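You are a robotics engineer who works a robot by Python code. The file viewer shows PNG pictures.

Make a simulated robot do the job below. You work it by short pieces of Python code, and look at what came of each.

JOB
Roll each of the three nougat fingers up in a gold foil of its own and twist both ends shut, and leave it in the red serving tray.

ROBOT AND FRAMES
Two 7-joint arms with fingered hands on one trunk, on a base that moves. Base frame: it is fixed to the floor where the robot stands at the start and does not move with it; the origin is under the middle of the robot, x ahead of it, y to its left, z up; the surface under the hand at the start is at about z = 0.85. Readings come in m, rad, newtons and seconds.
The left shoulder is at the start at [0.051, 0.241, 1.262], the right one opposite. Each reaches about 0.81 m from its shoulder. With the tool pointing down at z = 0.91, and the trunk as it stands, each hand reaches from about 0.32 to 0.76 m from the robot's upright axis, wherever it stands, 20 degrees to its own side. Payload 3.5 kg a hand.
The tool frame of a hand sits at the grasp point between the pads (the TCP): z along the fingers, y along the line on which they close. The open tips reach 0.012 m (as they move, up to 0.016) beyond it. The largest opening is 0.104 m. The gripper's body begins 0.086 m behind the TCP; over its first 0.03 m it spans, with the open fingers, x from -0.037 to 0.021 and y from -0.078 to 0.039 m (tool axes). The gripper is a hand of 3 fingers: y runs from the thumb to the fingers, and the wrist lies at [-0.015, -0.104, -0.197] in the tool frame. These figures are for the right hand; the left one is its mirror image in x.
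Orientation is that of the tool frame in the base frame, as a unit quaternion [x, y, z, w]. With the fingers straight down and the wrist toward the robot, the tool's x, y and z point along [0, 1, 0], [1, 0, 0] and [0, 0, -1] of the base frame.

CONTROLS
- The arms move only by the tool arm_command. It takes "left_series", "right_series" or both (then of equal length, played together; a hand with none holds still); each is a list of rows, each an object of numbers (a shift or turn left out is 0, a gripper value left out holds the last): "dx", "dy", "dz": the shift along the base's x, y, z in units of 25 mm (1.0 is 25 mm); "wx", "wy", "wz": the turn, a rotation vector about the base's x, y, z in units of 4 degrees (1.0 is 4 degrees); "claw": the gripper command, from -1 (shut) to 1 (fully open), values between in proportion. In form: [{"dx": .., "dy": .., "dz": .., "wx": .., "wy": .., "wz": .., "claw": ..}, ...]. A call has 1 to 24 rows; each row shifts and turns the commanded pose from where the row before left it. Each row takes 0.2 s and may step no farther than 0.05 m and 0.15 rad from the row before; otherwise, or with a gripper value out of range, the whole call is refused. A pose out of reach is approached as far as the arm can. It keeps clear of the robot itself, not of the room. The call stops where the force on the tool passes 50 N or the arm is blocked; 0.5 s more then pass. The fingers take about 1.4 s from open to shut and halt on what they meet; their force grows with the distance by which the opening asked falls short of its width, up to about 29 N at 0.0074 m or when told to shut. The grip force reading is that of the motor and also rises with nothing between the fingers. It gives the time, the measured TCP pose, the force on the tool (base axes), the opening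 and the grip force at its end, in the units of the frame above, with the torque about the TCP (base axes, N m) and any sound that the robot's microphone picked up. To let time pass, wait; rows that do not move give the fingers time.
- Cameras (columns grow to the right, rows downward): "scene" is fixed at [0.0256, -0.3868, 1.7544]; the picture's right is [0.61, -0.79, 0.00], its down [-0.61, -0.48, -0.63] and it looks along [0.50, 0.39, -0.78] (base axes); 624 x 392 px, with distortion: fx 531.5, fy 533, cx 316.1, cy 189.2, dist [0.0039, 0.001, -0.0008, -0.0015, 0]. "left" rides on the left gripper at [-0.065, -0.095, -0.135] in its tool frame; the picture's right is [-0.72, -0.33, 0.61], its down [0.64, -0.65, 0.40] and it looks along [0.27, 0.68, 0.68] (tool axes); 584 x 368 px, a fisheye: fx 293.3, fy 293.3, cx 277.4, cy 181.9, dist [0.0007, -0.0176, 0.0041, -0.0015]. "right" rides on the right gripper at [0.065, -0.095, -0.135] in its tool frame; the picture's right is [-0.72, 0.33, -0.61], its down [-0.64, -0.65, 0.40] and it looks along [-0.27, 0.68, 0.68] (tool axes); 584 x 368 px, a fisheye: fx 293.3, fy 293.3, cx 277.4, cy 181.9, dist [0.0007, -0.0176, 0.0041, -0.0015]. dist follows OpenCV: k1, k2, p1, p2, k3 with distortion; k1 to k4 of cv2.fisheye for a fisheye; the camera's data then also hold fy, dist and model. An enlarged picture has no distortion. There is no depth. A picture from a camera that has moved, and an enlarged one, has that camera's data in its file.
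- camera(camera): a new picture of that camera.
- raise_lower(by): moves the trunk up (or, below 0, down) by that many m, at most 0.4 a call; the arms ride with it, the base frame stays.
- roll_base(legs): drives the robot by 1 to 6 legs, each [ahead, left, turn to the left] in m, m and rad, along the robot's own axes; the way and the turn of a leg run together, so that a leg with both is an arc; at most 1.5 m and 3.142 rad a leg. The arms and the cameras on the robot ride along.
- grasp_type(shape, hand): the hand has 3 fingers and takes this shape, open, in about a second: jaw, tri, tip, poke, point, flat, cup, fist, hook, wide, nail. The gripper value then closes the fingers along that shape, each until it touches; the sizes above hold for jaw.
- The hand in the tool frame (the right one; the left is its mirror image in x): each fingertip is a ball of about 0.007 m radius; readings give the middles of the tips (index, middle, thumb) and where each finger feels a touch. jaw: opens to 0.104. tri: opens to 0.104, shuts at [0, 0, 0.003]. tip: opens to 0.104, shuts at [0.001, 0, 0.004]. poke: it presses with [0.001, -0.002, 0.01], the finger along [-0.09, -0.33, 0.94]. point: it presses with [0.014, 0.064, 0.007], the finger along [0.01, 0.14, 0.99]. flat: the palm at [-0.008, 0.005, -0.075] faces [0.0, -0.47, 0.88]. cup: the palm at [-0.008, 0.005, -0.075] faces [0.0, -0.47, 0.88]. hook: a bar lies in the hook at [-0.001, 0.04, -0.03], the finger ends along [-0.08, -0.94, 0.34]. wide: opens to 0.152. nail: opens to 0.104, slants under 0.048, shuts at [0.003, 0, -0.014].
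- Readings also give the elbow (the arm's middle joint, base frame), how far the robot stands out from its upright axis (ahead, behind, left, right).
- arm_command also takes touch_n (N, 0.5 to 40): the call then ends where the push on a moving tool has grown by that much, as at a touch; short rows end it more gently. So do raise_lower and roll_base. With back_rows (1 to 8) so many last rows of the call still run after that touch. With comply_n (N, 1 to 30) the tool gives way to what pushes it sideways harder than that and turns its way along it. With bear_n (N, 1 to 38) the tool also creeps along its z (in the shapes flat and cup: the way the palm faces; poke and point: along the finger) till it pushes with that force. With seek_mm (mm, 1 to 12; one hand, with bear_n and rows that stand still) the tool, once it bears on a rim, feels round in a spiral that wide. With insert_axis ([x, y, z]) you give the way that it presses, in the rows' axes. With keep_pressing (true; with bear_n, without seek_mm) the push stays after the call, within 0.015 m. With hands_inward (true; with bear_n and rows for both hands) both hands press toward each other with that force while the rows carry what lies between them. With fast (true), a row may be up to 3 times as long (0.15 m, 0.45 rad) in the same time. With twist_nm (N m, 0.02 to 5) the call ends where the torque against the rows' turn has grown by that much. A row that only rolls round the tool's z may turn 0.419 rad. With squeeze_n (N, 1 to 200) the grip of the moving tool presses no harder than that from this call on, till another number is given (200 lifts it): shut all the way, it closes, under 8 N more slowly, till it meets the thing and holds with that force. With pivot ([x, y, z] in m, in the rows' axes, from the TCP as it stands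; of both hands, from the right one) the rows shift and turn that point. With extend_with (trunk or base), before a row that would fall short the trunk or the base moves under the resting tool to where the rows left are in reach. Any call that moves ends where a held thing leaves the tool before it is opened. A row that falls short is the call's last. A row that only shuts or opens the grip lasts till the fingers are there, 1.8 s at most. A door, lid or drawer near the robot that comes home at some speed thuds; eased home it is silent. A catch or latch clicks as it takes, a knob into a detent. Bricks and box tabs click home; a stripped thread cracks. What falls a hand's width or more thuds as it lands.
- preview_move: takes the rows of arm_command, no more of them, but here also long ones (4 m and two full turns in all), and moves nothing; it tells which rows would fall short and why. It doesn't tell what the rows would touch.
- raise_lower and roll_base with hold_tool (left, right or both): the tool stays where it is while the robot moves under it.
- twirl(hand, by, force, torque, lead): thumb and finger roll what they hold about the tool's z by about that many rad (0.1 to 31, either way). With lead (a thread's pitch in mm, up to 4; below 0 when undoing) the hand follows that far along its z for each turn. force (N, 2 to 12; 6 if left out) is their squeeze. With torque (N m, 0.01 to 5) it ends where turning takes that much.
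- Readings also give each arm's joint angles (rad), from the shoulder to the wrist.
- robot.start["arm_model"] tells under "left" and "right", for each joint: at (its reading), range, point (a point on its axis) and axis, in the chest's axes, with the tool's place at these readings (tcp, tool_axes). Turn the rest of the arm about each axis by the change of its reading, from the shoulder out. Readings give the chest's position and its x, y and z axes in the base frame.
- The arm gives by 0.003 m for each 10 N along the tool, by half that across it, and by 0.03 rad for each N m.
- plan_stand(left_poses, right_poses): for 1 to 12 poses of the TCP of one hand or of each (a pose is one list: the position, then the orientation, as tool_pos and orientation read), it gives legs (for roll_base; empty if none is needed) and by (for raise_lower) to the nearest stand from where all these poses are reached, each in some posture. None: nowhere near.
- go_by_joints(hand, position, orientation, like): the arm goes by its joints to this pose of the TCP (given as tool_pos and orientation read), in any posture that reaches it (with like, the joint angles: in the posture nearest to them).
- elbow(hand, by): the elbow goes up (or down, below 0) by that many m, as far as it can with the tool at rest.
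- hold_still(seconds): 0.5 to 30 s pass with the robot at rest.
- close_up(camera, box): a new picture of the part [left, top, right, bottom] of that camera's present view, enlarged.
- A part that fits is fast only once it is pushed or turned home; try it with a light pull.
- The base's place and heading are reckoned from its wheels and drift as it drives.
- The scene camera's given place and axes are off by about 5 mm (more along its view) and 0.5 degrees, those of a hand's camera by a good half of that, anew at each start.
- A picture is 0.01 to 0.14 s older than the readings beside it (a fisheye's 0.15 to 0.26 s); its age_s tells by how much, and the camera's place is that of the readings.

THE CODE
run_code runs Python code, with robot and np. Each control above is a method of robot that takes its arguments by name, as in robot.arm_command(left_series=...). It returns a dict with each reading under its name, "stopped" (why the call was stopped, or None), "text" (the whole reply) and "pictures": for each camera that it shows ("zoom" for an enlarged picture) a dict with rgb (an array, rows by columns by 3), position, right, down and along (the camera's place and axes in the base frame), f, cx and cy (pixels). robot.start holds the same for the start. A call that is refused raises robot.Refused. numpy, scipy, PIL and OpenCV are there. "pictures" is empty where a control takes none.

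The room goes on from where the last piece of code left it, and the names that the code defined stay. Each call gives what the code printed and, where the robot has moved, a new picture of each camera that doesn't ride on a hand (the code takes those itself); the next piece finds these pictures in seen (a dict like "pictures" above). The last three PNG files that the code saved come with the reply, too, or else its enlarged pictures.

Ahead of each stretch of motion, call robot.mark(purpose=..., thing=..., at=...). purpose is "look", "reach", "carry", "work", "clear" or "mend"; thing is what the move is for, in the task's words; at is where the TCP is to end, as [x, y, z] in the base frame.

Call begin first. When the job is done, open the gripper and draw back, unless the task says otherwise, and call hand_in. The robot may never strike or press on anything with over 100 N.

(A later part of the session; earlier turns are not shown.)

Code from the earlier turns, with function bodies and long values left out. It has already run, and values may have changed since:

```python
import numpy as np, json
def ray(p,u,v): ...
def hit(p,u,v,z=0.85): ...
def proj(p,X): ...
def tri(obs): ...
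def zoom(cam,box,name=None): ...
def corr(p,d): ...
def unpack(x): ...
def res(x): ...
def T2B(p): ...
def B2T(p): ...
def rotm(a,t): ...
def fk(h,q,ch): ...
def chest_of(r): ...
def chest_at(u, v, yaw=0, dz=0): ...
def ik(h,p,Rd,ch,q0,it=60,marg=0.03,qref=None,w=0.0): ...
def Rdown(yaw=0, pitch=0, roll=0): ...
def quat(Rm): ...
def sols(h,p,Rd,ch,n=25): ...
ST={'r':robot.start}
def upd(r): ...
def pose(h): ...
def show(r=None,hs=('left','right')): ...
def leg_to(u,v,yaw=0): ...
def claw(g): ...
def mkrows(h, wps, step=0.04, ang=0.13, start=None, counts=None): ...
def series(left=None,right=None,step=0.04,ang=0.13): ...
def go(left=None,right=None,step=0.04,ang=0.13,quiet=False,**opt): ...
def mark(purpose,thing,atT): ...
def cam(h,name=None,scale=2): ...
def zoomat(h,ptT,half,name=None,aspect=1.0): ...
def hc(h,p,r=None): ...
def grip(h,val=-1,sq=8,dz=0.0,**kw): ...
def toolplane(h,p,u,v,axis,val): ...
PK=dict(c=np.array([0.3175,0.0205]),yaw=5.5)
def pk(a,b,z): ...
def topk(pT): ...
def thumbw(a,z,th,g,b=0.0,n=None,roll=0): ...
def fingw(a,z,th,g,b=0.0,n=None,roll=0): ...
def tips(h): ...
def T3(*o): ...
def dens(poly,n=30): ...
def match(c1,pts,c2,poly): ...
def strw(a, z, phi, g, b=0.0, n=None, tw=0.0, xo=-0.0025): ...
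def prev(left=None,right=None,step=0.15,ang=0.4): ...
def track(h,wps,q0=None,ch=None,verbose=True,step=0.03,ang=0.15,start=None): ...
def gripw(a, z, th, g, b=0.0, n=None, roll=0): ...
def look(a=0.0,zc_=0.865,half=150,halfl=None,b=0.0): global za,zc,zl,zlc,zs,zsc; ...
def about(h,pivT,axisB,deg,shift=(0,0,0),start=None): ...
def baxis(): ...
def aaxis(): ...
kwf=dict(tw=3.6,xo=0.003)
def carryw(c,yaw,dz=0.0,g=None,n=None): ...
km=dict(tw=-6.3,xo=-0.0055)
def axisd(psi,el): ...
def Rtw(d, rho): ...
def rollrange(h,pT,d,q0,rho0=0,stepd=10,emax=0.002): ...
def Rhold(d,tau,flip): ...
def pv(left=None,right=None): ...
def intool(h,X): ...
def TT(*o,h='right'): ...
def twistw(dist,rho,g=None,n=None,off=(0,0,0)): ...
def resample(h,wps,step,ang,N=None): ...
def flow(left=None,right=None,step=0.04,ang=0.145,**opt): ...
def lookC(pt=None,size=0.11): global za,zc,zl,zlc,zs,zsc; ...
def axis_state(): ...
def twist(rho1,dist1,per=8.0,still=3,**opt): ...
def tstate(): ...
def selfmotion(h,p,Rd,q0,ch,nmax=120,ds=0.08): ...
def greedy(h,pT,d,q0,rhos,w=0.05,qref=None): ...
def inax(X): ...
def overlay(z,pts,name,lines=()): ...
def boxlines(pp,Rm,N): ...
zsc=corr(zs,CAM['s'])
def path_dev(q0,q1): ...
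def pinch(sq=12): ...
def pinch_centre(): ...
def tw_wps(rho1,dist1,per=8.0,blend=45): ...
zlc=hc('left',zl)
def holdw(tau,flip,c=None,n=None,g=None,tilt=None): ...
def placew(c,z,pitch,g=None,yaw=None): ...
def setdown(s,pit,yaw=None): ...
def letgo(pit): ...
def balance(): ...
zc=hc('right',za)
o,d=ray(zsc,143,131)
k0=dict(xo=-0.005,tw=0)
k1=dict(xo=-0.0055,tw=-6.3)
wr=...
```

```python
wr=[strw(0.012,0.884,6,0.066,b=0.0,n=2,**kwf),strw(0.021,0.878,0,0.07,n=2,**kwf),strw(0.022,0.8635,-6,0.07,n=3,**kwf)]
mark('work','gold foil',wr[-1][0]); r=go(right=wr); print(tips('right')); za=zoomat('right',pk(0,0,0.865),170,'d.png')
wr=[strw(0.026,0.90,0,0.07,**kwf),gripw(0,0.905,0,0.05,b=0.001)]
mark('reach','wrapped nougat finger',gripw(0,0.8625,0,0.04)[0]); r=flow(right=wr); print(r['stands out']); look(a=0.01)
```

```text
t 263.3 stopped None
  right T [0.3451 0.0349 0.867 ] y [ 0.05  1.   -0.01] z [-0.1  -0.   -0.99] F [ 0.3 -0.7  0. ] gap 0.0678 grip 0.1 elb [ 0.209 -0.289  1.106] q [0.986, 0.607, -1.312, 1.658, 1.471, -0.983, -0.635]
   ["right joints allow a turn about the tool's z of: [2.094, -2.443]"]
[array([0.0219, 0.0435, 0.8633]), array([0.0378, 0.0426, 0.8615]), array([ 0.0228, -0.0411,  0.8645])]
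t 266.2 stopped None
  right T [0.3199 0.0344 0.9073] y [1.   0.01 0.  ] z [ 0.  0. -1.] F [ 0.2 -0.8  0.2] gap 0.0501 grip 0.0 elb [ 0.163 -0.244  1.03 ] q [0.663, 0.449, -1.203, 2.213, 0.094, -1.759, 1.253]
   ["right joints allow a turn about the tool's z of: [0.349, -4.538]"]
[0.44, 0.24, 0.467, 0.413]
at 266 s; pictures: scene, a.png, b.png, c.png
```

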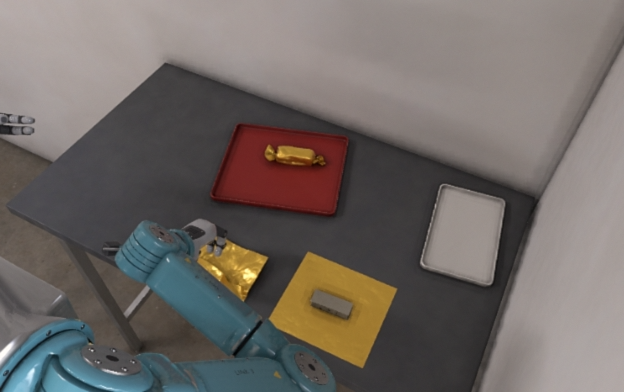

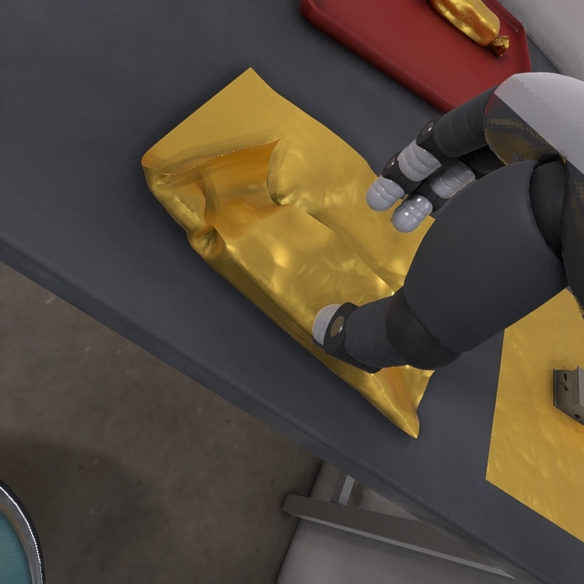

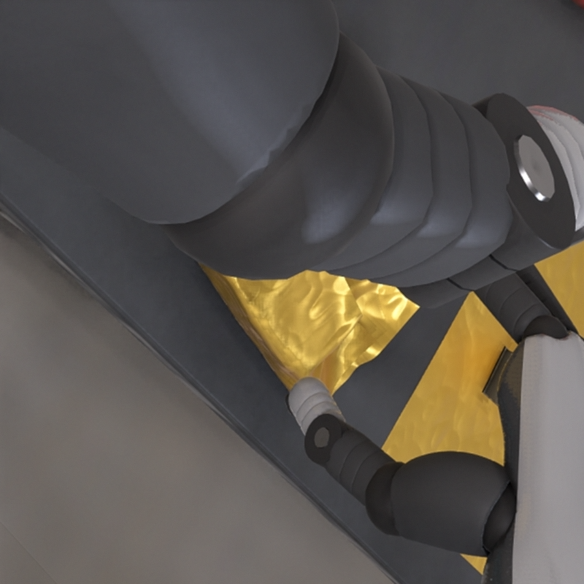

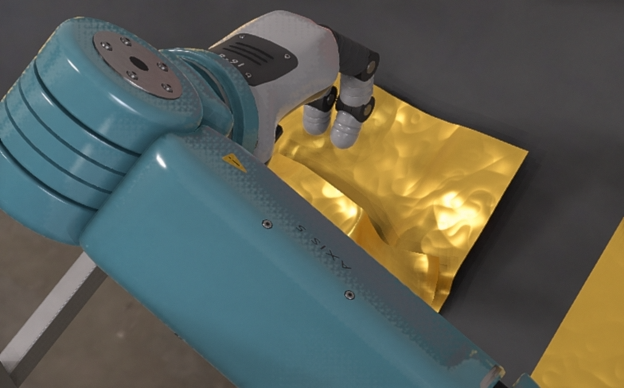

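```python
for n,uv,zs_ in [('flap corner',(279,139),(0.87,0.88,0.89,0.90)),('L bend',(141,163),(0.85,0.86,0.87)),('FL',(250,67),(0.849,0.855)),('tuck dent',(280,203),(0.856,0.862)),('pleat',(205,250),(0.853,)),('R bend',(417,437),(0.853,0.86))]:
    print(n,[topk(B2T(hit(zc,*uv,z))).round(3).tolist() for z in zs_])
print('near bottom',[topk(B2T(hit(zc,u,v,.854))).round(4) for u,v in [(192,250),(240,292),(290,337),(345,381),(417,437)]])
print('FR',topk(B2T(hit(zsc,529,150,.851))),'R bend',T3((zc,417,437),(zsc,439,311)))
print('flap edge',[topk(B2T(hit(zc,u,v,.872))).round(4) for u,v in [(300,208),(335,236),(385,277)]])
```

```text
flap corner [[0.046, 0.059, 0.87], [0.038, 0.059, 0.88], [0.029, 0.059, 0.89], [0.021, 0.06, 0.9]]
L bend [[0.001, 0.097, 0.85], [-0.004, 0.095, 0.86], [-0.009, 0.093, 0.87]]
FL [[0.091, 0.097, 0.849], [0.085, 0.096, 0.855]]
tuck dent [[0.025, 0.037, 0.856], [0.021, 0.038, 0.862]]
pleat [[-0.016, 0.052, 0.853]]
R bend [[-0.031, -0.088, 0.853], [-0.033, -0.082, 0.86]]
near bottom [array([-0.0194,  0.056 ,  0.854 ]), array([-0.0224,  0.0284,  0.854 ]), array([-0.0262, -0.0023,  0.854 ]), array([-0.0286, -0.0372,  0.854 ]), array([-0.0314, -0.0871,  0.854 ])]
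FR [ 0.0931 -0.0806  0.851 ] R bend (array([-0.0217, -0.0899,  0.8542]), [0.0093, 0.0093])
flap edge [array([0.0197, 0.0303, 0.872 ]), array([0.0197, 0.0079, 0.872 ]), array([ 0.0191, -0.0266,  0.872 ])]
at 266 s; pictures: none, as the robot has not moved
```

```python
wr=[gripw(0.016,0.889,0,0.010,b=0.022,n=4),gripw(0.017,0.886,0,0.008,b=0.05,n=3),gripw(0.018,0.877,0,0.008,b=0.07,n=3),gripw(0.018,0.865,0,0.008,b=0.074,n=2)]
mark('mend','gold foil',wr[-1][0]); r=go(right=wr,quiet=True)
wr=[gripw(0.016,0.89,0,0.014,b=0.07,n=2),gripw(-0.003,0.90,0,0.048,b=0.002,n=4)]
mark('reach','wrapped nougat finger',gripw(0,0.8625,0,0.04)[0]); r=go(right=wr); look(a=0.01)
```

```text
t 270.6 stopped None
  right T [0.3162 0.0362 0.9032] y [ 1.    0.01 -0.01] z [-0.01 -0.   -1.  ] F [-1.   0.4  0.3] gap 0.0455 grip 0.1 elb [ 0.155 -0.244  1.029] q [0.648, 0.443, -1.201, 2.204, 0.087, -1.752, 1.243]
   ["right joints allow a turn about the tool's z of: [0.349, -4.538]"]
at 271 s; pictures: scene, a.png, b.png, c.png
```

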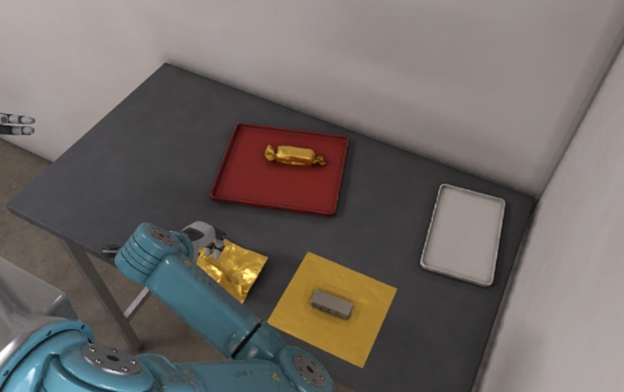

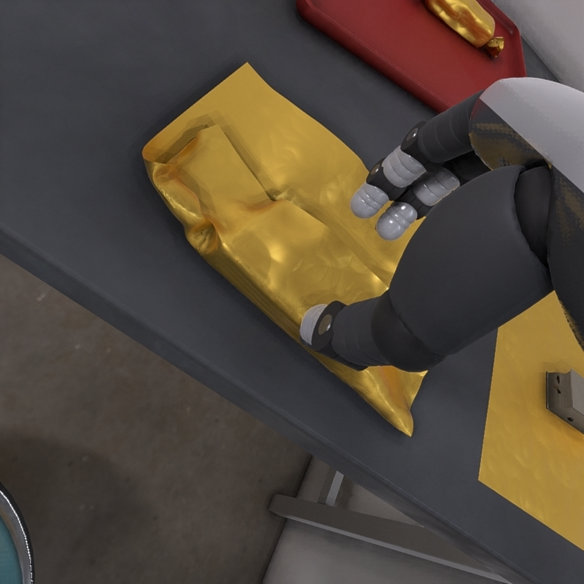

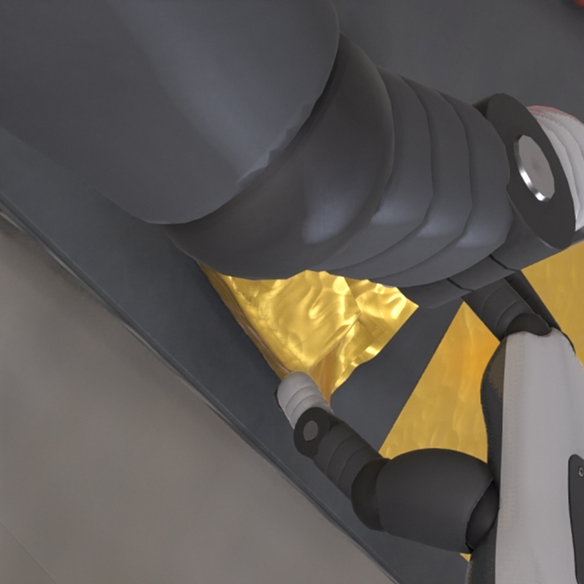

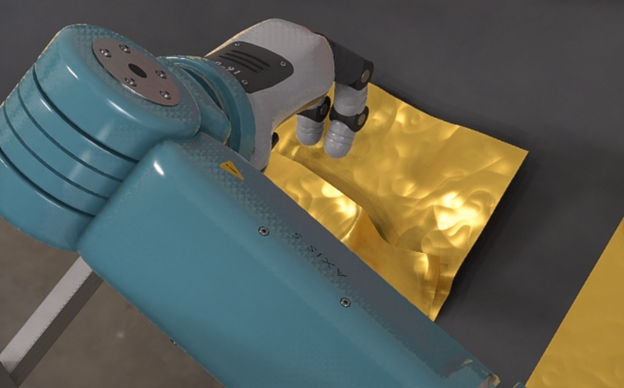

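```python
PK.update(c=pk(-0.001,0.001,0)[:2],yaw=-2.0)
def grip2(h,sq,still=4):
    r=upd(robot.arm_command(**{h+'_series':[dict(claw=-1)]+[dict(dx=0)]*still},squeeze_n=sq)); ST['g'+h]=0; show(r,[h]); print(tips(h)); return r
wr=[gripw(-0.004,0.886,0,0.043,b=0.001,n=2),gripw(-0.005,0.8625,0,0.043,b=0.001,n=5)]
r=go(right=wr,touch_n=2.5)
if not r['stopped']:
    r=grip2('right',9)
    t=tips('right'); mid=(t[2]+(t[0]+t[1])/2)/2; print('width',np.linalg.norm((t[0]+t[1])/2-t[2])-0.014,mid)
    PK['c']=pk(mid[0],0,0)[:2]
    GR=dict(yaw=PK['yaw'],d=B2T(pose('right')[0])-np.array([*PK['c'],0.849]),R=pose('right')[1])
    spin=[carryw((0.335,0.037),20,0.002),carryw((0.348,0.04),55,0.002),carryw((0.352,0.04),90,0.002),carryw((0.350,0.036),135,0.002),carryw((0.331,0.03),179,0.0015)]
    print(pv(right=spin))
look(a=0.02)
```

```text
t 272.7 stopped None
  right T [0.3136 0.0371 0.8658] y [ 1.   -0.04  0.  ] z [ 0. -0. -1.] F [-0.1 -0.2 -0.7] gap 0.0432 grip 0.0 elb [ 0.143 -0.244  1.021] q [0.597, 0.44, -1.258, 2.119, -0.007, -1.681, 1.316]
   ["right joints allow a turn about the tool's z of: [0.524, -4.538]"]
t 274.3 stopped None
  right T [0.3136 0.037  0.8658] y [ 1.   -0.04  0.  ] z [ 0. -0. -1.] F [ 0.5 -0.2 -0.1] gap 0.0196 grip 9.2 elb [ 0.143 -0.244  1.021] q [0.597, 0.44, -1.258, 2.119, -0.007, -1.681, 1.316]
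   ['right_touch: [[0.0055, 0.0128, 0.0037], [-0.0109, 0.0124, 0.0034], [-0.0002, -0.0142, 0.0042]]', "right joints allow a turn about the tool's z of: [0.524, -4.538]"]
[array([0.0116, 0.0088, 0.8621]), array([ 0.0108, -0.0088,  0.8625]), array([-0.0265,  0.0029,  0.8629])]
width 0.023816134122884636 [-0.0076  0.0014  0.8626]
every row is in reach
at 275 s; pictures: scene, a.png, b.png, c.png
```

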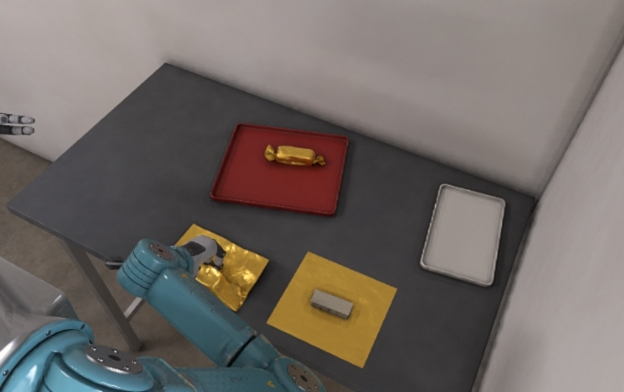

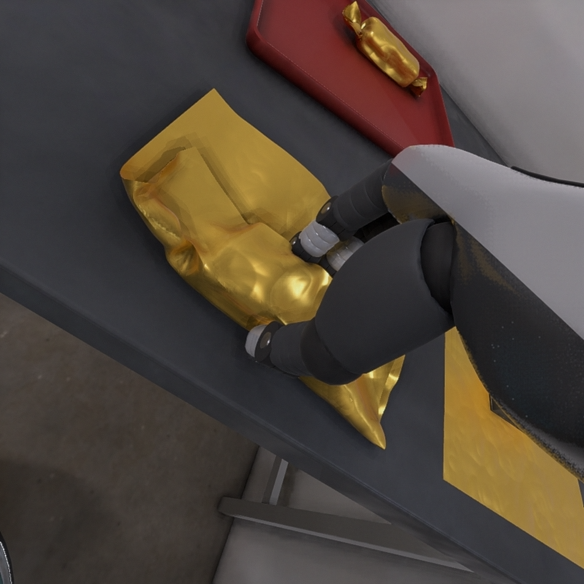

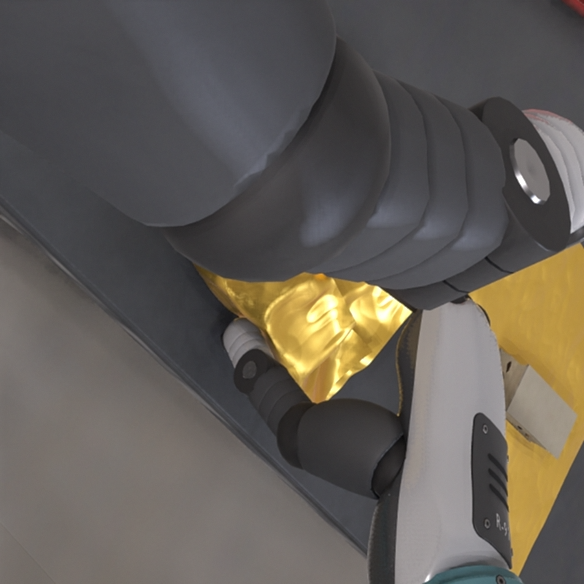

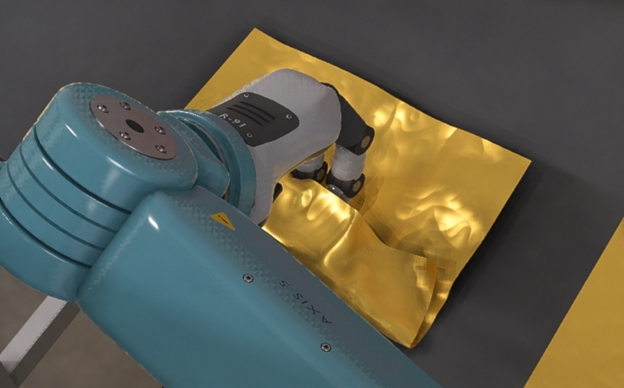

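```python
fl=topk(B2T(hit(zsc,254,27,.851))); fr=topk(B2T(hit(zsc,532,161,.851))); print(fl,fr,T3((zsc,254,27),(zc,214,87)))
eyaw=np.degrees(np.arctan2(fr[0]-fl[0],fl[1]-fr[1])); far=(fl[0]+fr[0])/2+0.001; print(eyaw,far)
yend=180-eyaw; cend=(0.269-0.030+far,0.03)
spin[-1]=carryw(cend,yend,0.0015)
mark('carry','wrapped nougat finger',spin[-1][0]); r=flow(right=spin,ang=0.135); print(r['stands out'])
p0=B2T(pose('right')[0]); r=go(right=[(p0+[0,0,-0.005],None,None,2)],touch_n=1.5)
PK.update(c=np.array(cend),yaw=yend-180); print(tips('right')); look(a=-0.03)
```

```text
[0.097  0.1017 0.851 ] [ 0.1002 -0.0826  0.851 ] (array([0.0925, 0.0963, 0.861 ]), [0.0004, 0.0004])
0.9817666203327785 0.09958358389406757
t 280.4 stopped None
  right T [0.337  0.0271 0.8672] y [-1.    0.02  0.01] z [-0.01  0.   -1.  ] F [-0.4  1.1 -0.5] gap 0.0193 grip 9.0 elb [ 0.271 -0.169  1.143] q [1.255, 0.19, -1.604, 1.129, 1.799, -1.677, -2.178]
   ['right_touch: [[0.0051, 0.0124, 0.0041], [-0.0106, 0.012, 0.004], [-0.0002, -0.0144, 0.0045]]', "right joints allow a turn about the tool's z of: [3.665, -1.222]"]
[0.558, 0.24, 0.468, 0.335]
t 281.6 stopped stopped in row 2 (right hand): the force on the tool changed by as much as was asked; the commanded pose now lies on the row's line, as far along as the tool got
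  right T [0.3358 0.0268 0.8659] y [-1.    0.02  0.01] z [-0.01 -0.   -1.  ] F [0.4 0.2 0.9] gap 0.0197 grip 9.2 elb [ 0.272 -0.169  1.142] q [1.253, 0.187, -1.602, 1.126, 1.796, -1.677, -2.176]
   ['right_touch: [[0.0043, 0.0117, 0.0044], [-0.0114, 0.0123, 0.0037], [0.0004, -0.0141, 0.0036]]', "right joints allow a turn about the tool's z of: [3.84, -1.222]", "stopped in row 2 (right hand): the force on the tool changed by as much as was asked; the commanded pose now lies on the row's line, as far along as the tool got"]
[array([-0.0205, -0.0086,  0.8618]), array([-0.0187,  0.0081,  0.8626]), array([ 0.0179, -0.0036,  0.8626])]
at 283 s; pictures: scene, a.png, b.png, c.png
```

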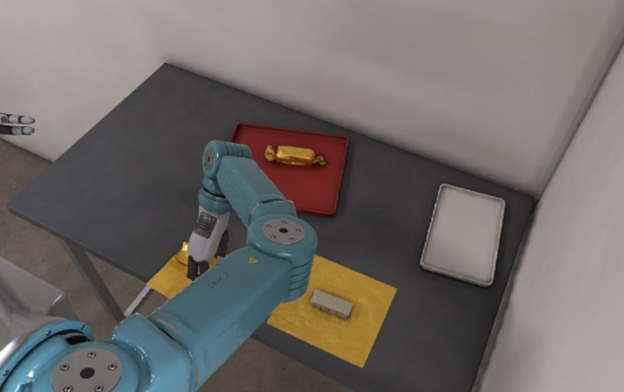

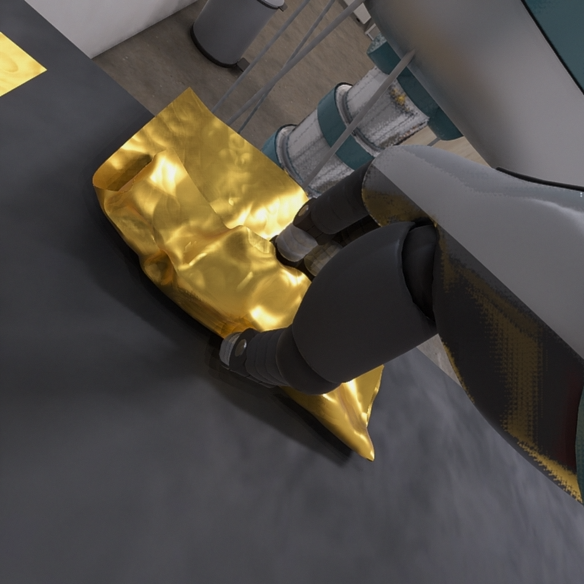

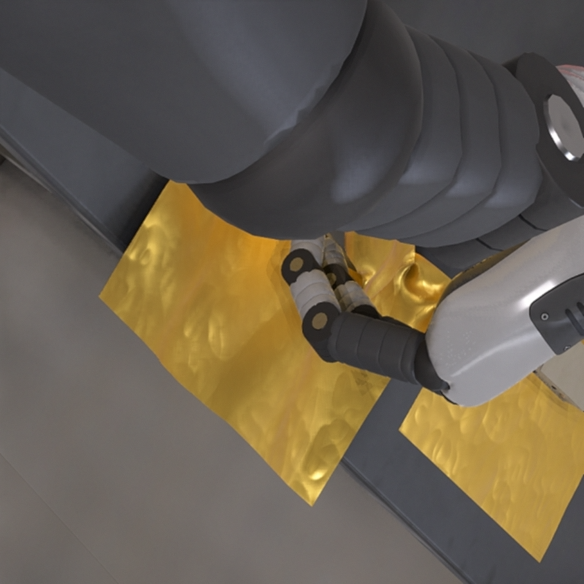

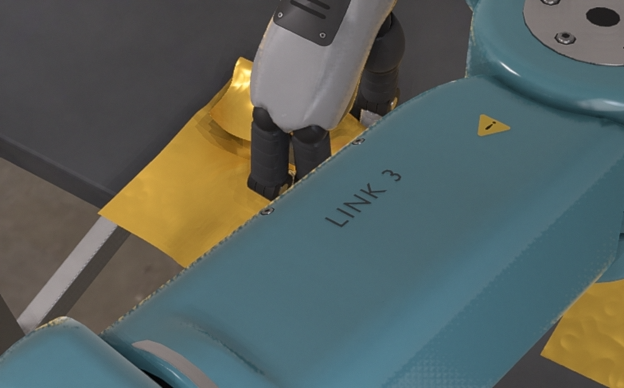

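```python
print('NL',T3((zlc,98,296),(zsc,97,213)),'NR',T3((zlc,312,507),(zc,190,86)))
print('edge',B2T(hit(zlc,122,255,.849)),B2T(hit(zlc,343,457,.849)))
t=tips('right'); mid=(t[2]+(t[0]+t[1])/2)/2; PK['c']=pk(mid[0],-0.002,0)[:2]
p0=B2T(pose('right')[0]); mark('clear','wrapped nougat finger',p0+[0,0,0.04])
r=go(right=[(p0+[0,0,0.001],None,0.038,3),(p0+[-0.002,0,0.04],None,0.042,2)],quiet=True)
wr=[(pk(-0.03,0,0.915),Rdown(135,0,-5),0.05),strw(-0.085,0.89,35,0.06,**km)]
if prev(right=wr):
    mark('reach','gold foil',strw(-0.11,0.836,50,0.06,**km)[0]); r=flow(right=wr); print(r['stands out']); look(a=-0.03)
```

```text
NL (array([-0.0906,  0.0908,  0.8651]), [0.0008, 0.0008]) NR (array([-0.0915, -0.0978,  0.8612]), [0.0003, 0.0003])
edge [0.2664 0.109  0.849 ] [ 0.2692 -0.0845  0.849 ]
preview 5 rows: every row is in reach
t 288.4 stopped None
  right T [0.2466 0.03   0.891 ] y [-0.08  1.   -0.06] z [ 0.58 -0.01 -0.82] F [-0.7 -0.9  0. ] gap 0.0603 grip 0.0 elb [ 0.116 -0.351  1.078] q [0.646, 0.855, -1.442, 2.419, 0.182, -0.935, -0.229]
   ["right joints allow a turn about the tool's z of: [0.873, -2.618]"]
[0.403, 0.24, 0.468, 0.514]
at 288 s; pictures: scene, a.png, b.png, c.png
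```

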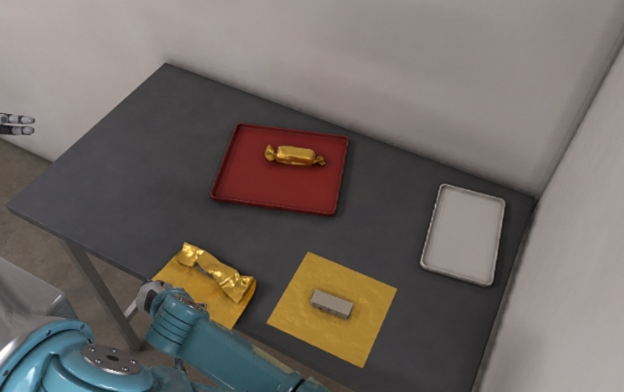

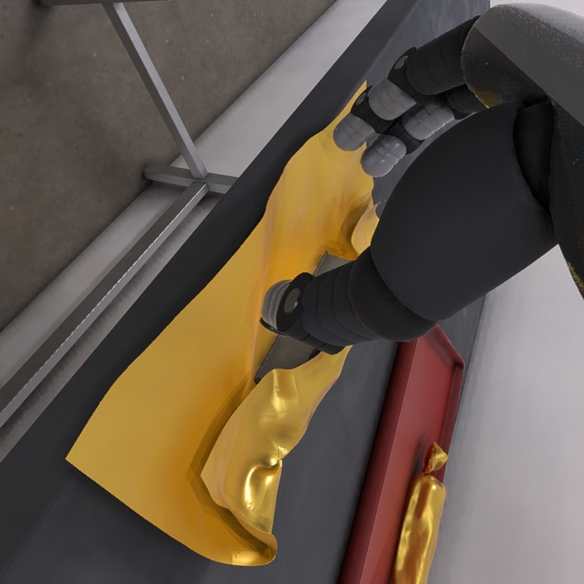

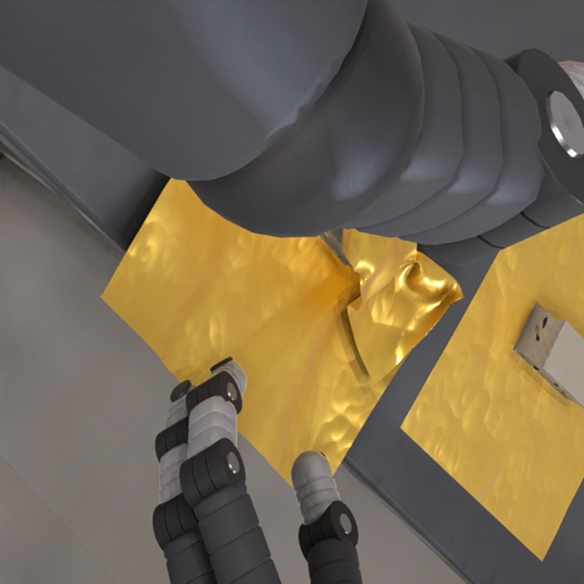

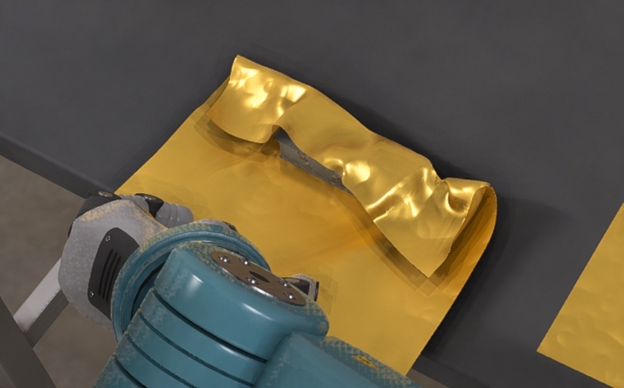

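```python
print('inner corner R',T3((zsc,429,278),(zlc,370,378)),T3((zsc,429,278),(zc,202,478)))
print('R bend',T3((zsc,492,188),(zc,272,558)),T3((zsc,492,188),(zlc,463,297)))
print('NR',topk(B2T(hit(zc,65,459,.858))),'NL',T3((zc,366,80),(zlc,100,297)))
print('inner L',[topk(B2T(hit(zsc,208,118,z))).round(3) for z in(.86,.87)],[topk(B2T(hit(zsc,258,141,z))).round(3) for z in(.855,.865)],'L bend',[topk(B2T(hit(zsc,238,55,z))).round(3) for z in(.86,.875,.89)])
print('nougat near bottom',[topk(B2T(hit(zsc,u,v,.85))).round(4) for u,v in [(281,160),(345,190)]],[topk(B2T(hit(zc,u,v,.85))).round(4) for u,v in [(255,380),(326,254)]])
print('near edge',[topk(B2T(hit(zc,u,v,.852))).round(3) for u,v in [(112,387),(190,305),(262,220),(290,160)]])
print(PK)
```

```text
inner corner R (array([-0.0388, -0.0787,  0.8627]), [0.0011, 0.0011]) (array([-0.0421, -0.0804,  0.8689]), [0.0007, 0.0007])
R bend (array([ 0.0113, -0.0839,  0.8793]), [0.0012, 0.0012]) (array([ 0.0127, -0.0847,  0.8782]), [0.0011, 0.0011])
NR [-0.087  -0.0959  0.858 ] NL (array([-0.0888,  0.0901,  0.8651]), [0.0, 0.0])
inner L [array([-0.017,  0.078,  0.86 ]), array([-0.021,  0.072,  0.87 ])] [array([-0.014,  0.049,  0.855]), array([-0.018,  0.043,  0.865])] L bend [array([0.023, 0.088, 0.86 ]), array([0.016, 0.08 , 0.875]), array([0.01 , 0.071, 0.89 ])]
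nougat near bottom [array([-0.0154,  0.0334,  0.85  ]), array([-0.014 , -0.0069,  0.85  ])] [array([-0.0122, -0.0373,  0.85  ]), array([-0.0128,  0.0331,  0.85  ])]
near edge [array([-0.083, -0.077,  0.852]), array([-0.078, -0.045,  0.852]), array([-0.074, -0.   ,  0.852]), array([-0.083,  0.029,  0.852])]
{'c': array([0.3377, 0.028 ]), 'yaw': np.float64(-0.9817666203327917)}
at 288 s; pictures: none, as the robot has not moved
```

```python
g=0.042
wr=[strw(-0.112,0.872,45,0.046,n=3,**km),strw(-0.110,0.838,50,g,n=3,**km),strw(-0.081,0.837,50,g,n=3,**km),strw(-0.075,0.860,50,g,n=2,**km),strw(-0.066,0.875,47,g,n=2,**km),strw(-0.052,0.889,42,g,n=2,**km),strw(-0.032,0.900,35,0.05,n=3,**km)]
if prev(right=wr):
    mark('work','gold foil',wr[-1][0]); r=go(right=wr); print(tips('right'),r['stands out']); look(a=-0.01,zc_=0.875)
```

```text
preview 7 rows: every row is in reach
t 292.5 stopped None
  right T [0.3006 0.027  0.9011] y [-0.08  0.99 -0.07] z [ 0.58 -0.01 -0.82] F [-0.4 -0.3 -0.2] gap 0.0492 grip 0.1 elb [ 0.148 -0.344  1.102] q [0.817, 0.838, -1.44, 2.302, 0.38, -0.864, -0.278]
   ["right joints allow a turn about the tool's z of: [1.396, -3.316]"]
[array([-0.0429,  0.0292,  0.8919]), array([-0.0285,  0.0316,  0.902 ]), array([-0.0326, -0.034 ,  0.9008])] [0.403, 0.24, 0.468, 0.51]
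at 293 s; pictures: scene, a.png, b.png, c.png
```

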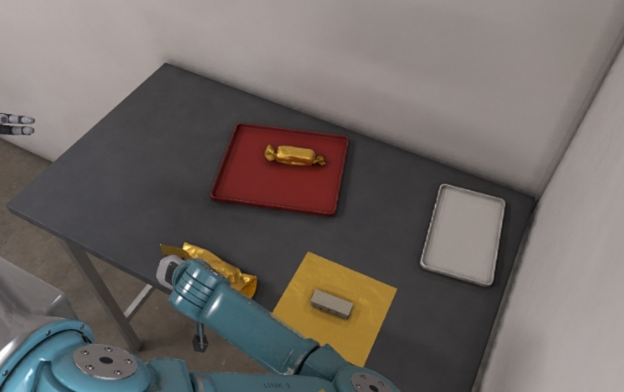

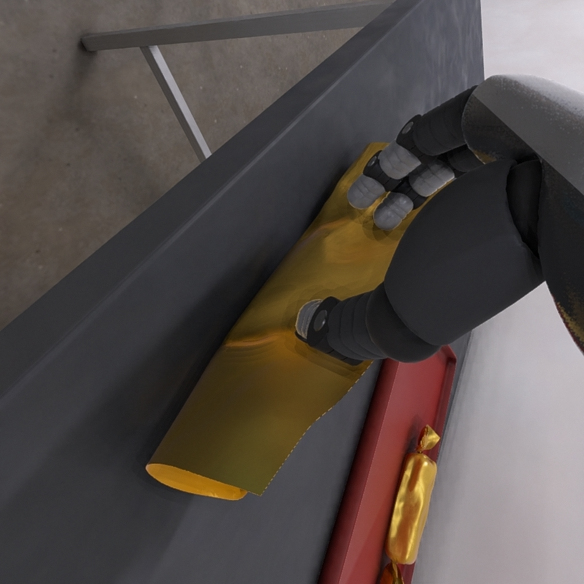

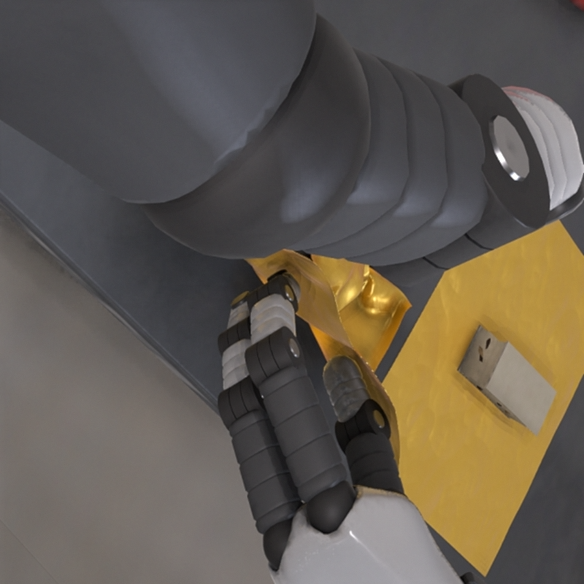

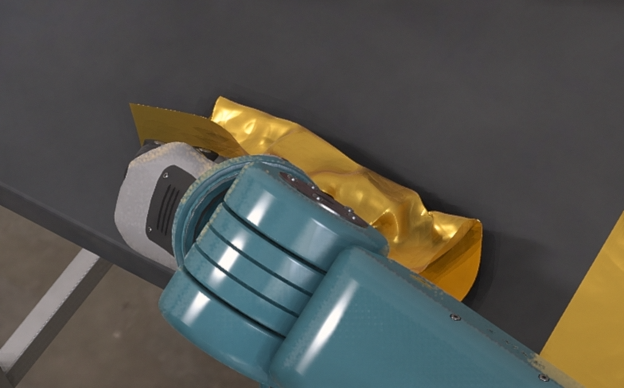

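```python
wr=[strw(-0.022,0.903,31,0.07,n=2,**km),strw(-0.007,0.902,26,0.074,n=2,**km),strw(0.003,0.892,19,0.074,n=2,**km),strw(0.008,0.883,10,0.072,n=3,**km)]
mark('work','gold foil',wr[-1][0]); r=go(right=wr); print(tips('right'),r['stands out']); look(a=0.0,zc_=0.87)
```

```text
t 294.7 stopped None
  right T [0.3369 0.0252 0.8845] y [-0.09  1.   -0.01] z [ 0.17  0.   -0.99] F [-0.5  0.7 -0.3] gap 0.0724 grip 0.0 elb [ 0.206 -0.321  1.135] q [1.103, 0.733, -1.496, 1.902, 1.297, -0.805, -0.628]
   ["right joints allow a turn about the tool's z of: [2.618, -3.316]"]
[array([-0.0102,  0.0393,  0.8799]), array([0.0056, 0.0412, 0.8819]), array([ 0.0045, -0.0462,  0.8819])] [0.437, 0.24, 0.467, 0.484]
at 295 s; pictures: scene, a.png, b.png, c.png
```

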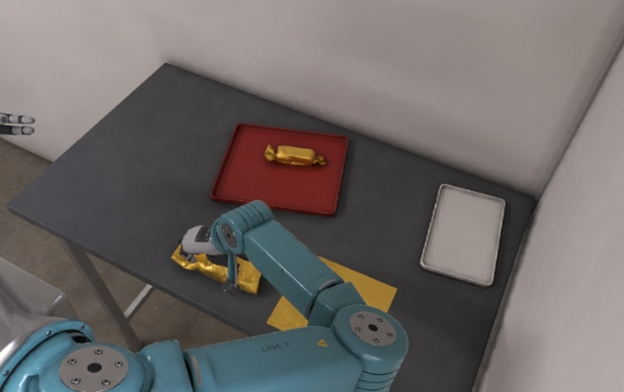

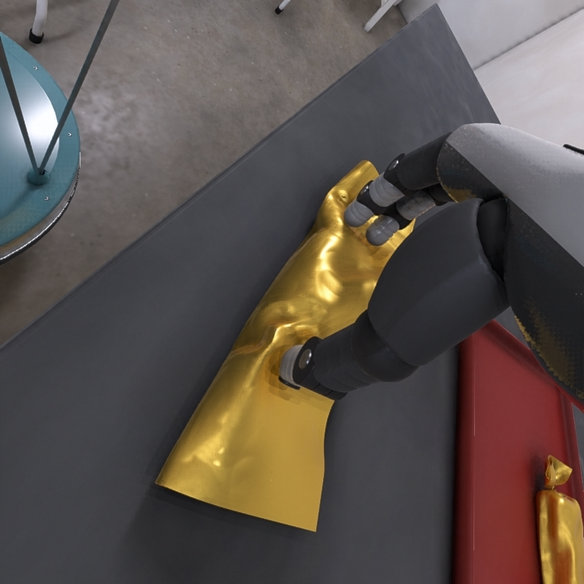

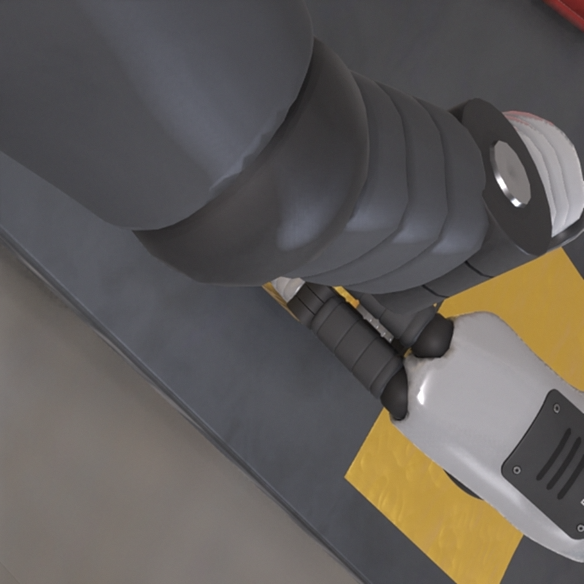

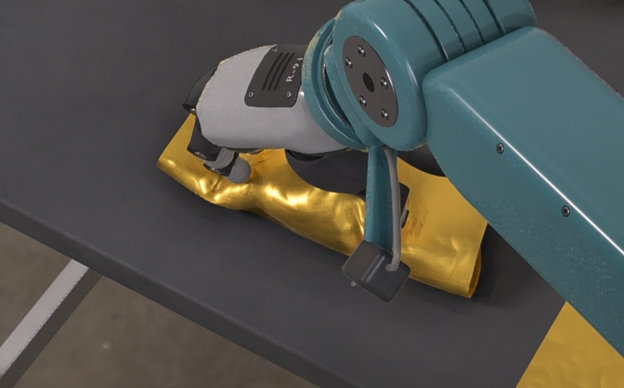

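```python
import inspect
print(PK, B2T(pose('right')[0]))
look(0.0,0.865)
```

```text
{'c': array([0.3377, 0.028 ]), 'yaw': np.float64(-0.9817666203327917)} [0.3369 0.0252 0.8845]
at 295 s; pictures: a.png, b.png, c.png
```

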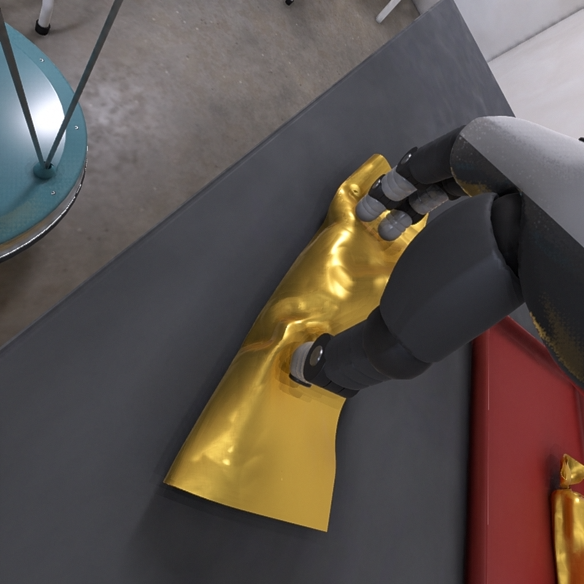

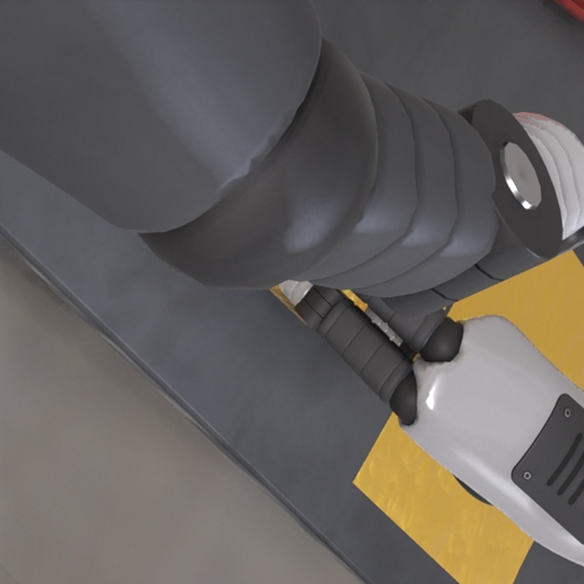

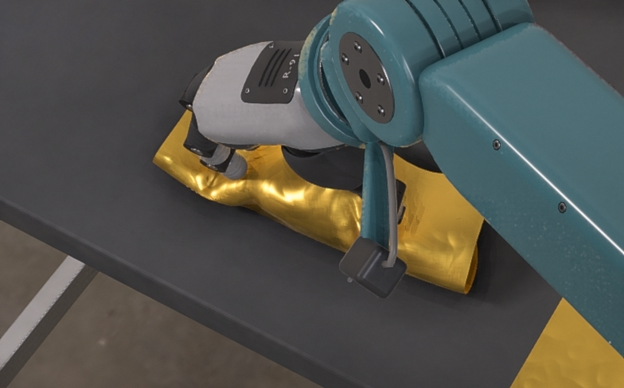

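```python
mark('work','gold foil',pk(0.023,0,0.8645))
r=go(right=[strw(0.017,0.880,3,0.072,n=2,**kwf), strw(0.0225,0.873,-3,0.072,n=2,**kwf), strw(0.023,0.8645,-6,0.072,n=2,**kwf)],touch_n=8)
look(0.0,0.865)
```

```text
t 297.1 stopped None
  right T [0.3653 0.0289 0.8688] y [ 0.08  1.   -0.01] z [-0.11  0.   -0.99] F [-0.  -0.2  1.7] gap 0.0725 grip 0.0 elb [ 0.222 -0.291  1.125] q [1.094, 0.607, -1.428, 1.588, 1.58, -0.911, -0.665]
   ["right joints allow a turn about the tool's z of: [3.316, -2.443]"]
at 298 s; pictures: scene, a.png, b.png, c.png
```

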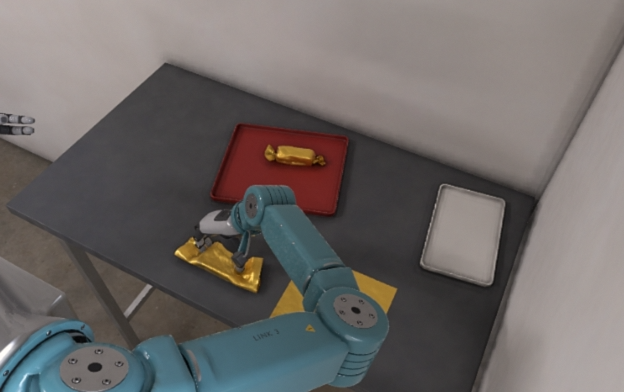

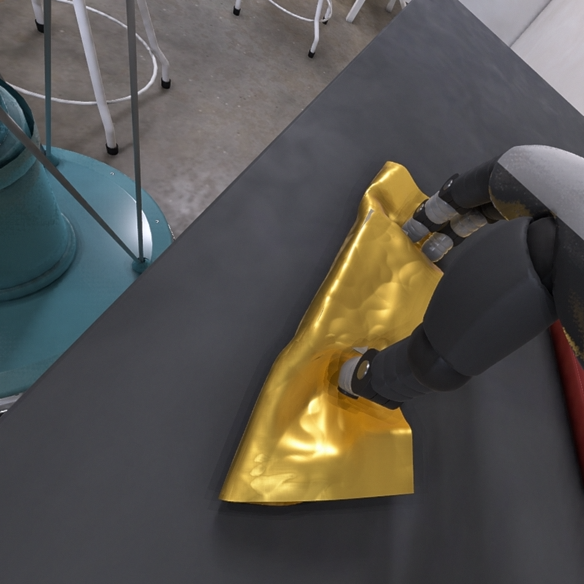

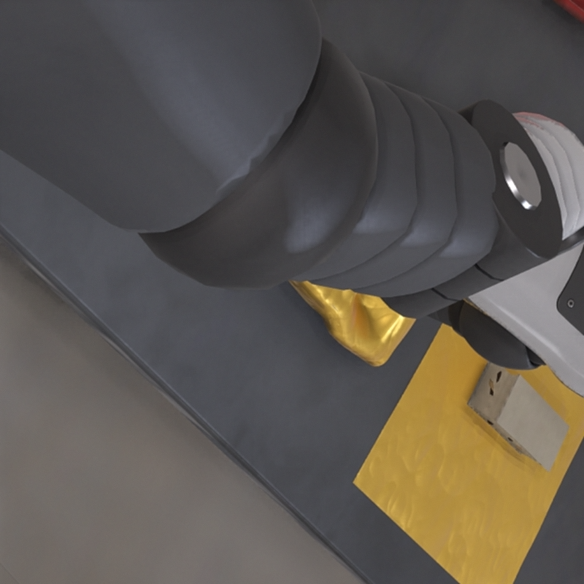

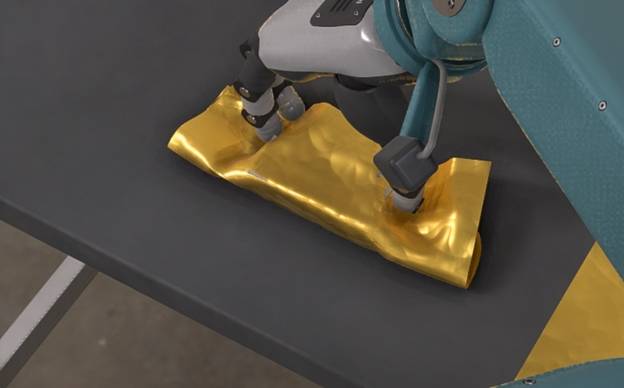

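```python
print(T3((zc,371,213),(zsc,256,174)))
print(T3((zc,220,499),(zsc,468,289)), T3((zc,413,493),(zsc,492,161)))
print(T3((zc,387,161),(zsc,168,146)))
for z in (0.869,0.873):
    print(z,[topk(hit(zsc,u,v,z)).round(4) for u,v in ((232,178),(256,174),(300,205),(380,250),(320,103),(350,122),(380,145))])
print(tips('right'))
```

```text
(array([-0.0053,  0.0311,  0.8718]), [0.0002, 0.0002])
(array([-0.0007, -0.0948,  0.8504]), [0.0003, 0.0003]) (array([ 0.0611, -0.0727,  0.8691]), [0.0004, 0.0004])
(array([-0.0096,  0.0884,  0.8601]), [0.0006, 0.0006])
0.869 [array([-0.0312,  0.0991,  0.869 ]), array([-0.0217,  0.0911,  0.869 ]), array([-0.0203,  0.0596,  0.869 ]), array([-0.0131,  0.0087,  0.869 ]), array([0.0308, 0.0968, 0.869 ]), array([0.0323, 0.0755, 0.869 ]), array([0.032 , 0.0529, 0.869 ])]
0.873 [array([-0.0324,  0.0968,  0.873 ]), array([-0.0229,  0.0888,  0.873 ]), array([-0.0215,  0.0574,  0.873 ]), array([-0.0144,  0.0068,  0.873 ]), array([0.0293, 0.0944, 0.873 ]), array([0.0308, 0.0733, 0.873 ]), array([0.0305, 0.0507, 0.873 ])]
[array([0.0237, 0.0458, 0.8651]), array([0.0405, 0.0438, 0.8635]), array([ 0.0247, -0.0431,  0.8658])]
at 298 s; pictures: none, as the robot has not moved
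```

```python
for z in (0.869,0.875,0.88):
    print(z,[topk(B2T(hit(zsc,u,v,z))).round(4).tolist() for u,v in ((232,178),(256,174),(300,205),(380,250),(320,103),(350,122),(380,145))])
z1=zoom('scene',[165,220,275,300],'c.png')
look(0.01,0.865)
```

```text
0.869 [[-0.0123, 0.042, 0.869], [-0.0044, 0.0324, 0.869], [-0.0086, 0.0011, 0.869], [-0.0108, -0.0502, 0.869], [0.0483, 0.0285, 0.869], [0.0459, 0.0074, 0.869], [0.0416, -0.0149, 0.869]]
0.875 [[-0.0148, 0.0388, 0.875], [-0.0068, 0.0293, 0.875], [-0.0111, -0.0017, 0.875], [-0.0132, -0.0527, 0.875], [0.0454, 0.0255, 0.875], [0.0431, 0.0045, 0.875], [0.0388, -0.0176, 0.875]]
0.88 [[-0.0168, 0.0362, 0.88], [-0.0089, 0.0267, 0.88], [-0.0131, -0.0041, 0.88], [-0.0152, -0.0548, 0.88], [0.0431, 0.023, 0.88], [0.0408, 0.0021, 0.88], [0.0365, -0.0199, 0.88]]
at 298 s; pictures: a.png, b.png, c.png
```

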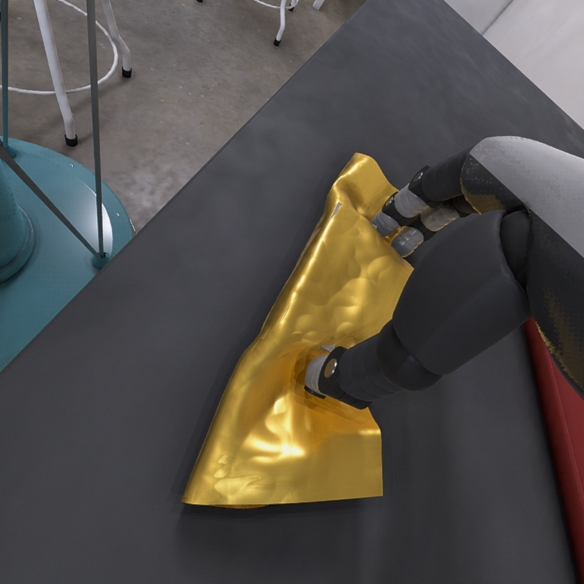

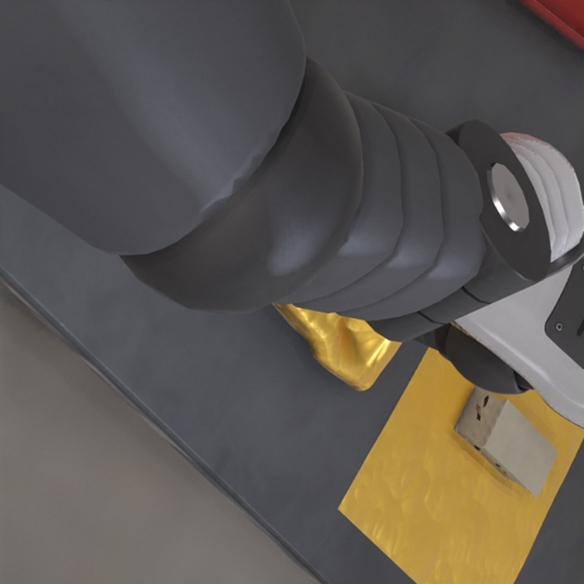

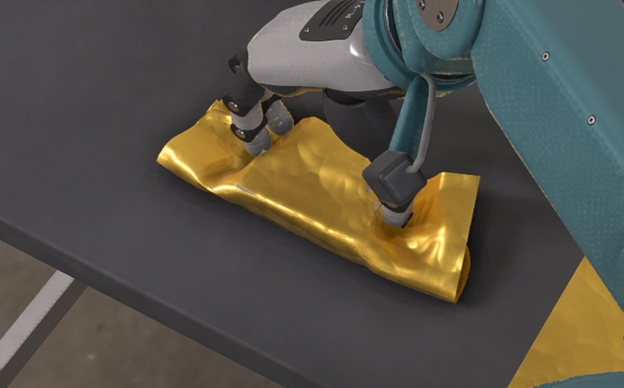

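```python
PK['c']=pk(0.006,-0.001,0)[:2]
mark('reach','nougat finger in its foil',pk(-0.004,0.001,0.866))
w=[strw(0.022,0.90,0,0.072,**kwf),gripw(-0.002,0.905,0,0.052,b=0.001)]
r=flow(right=w)
look(0.0,0.865)
```

```text
t 300.4 stopped None
  right T [0.3419 0.0282 0.9073] y [ 1.   -0.02  0.  ] z [ 0.  0. -1.] F [-0.  -0.7 -0.3] gap 0.0526 grip 0.0 elb [ 0.185 -0.254  1.056] q [0.805, 0.48, -1.285, 2.149, 0.201, -1.714, 1.353]
   ["right joints allow a turn about the tool's z of: [0.349, -4.363]"]
at 300 s; pictures: scene, a.png, b.png, c.png
```

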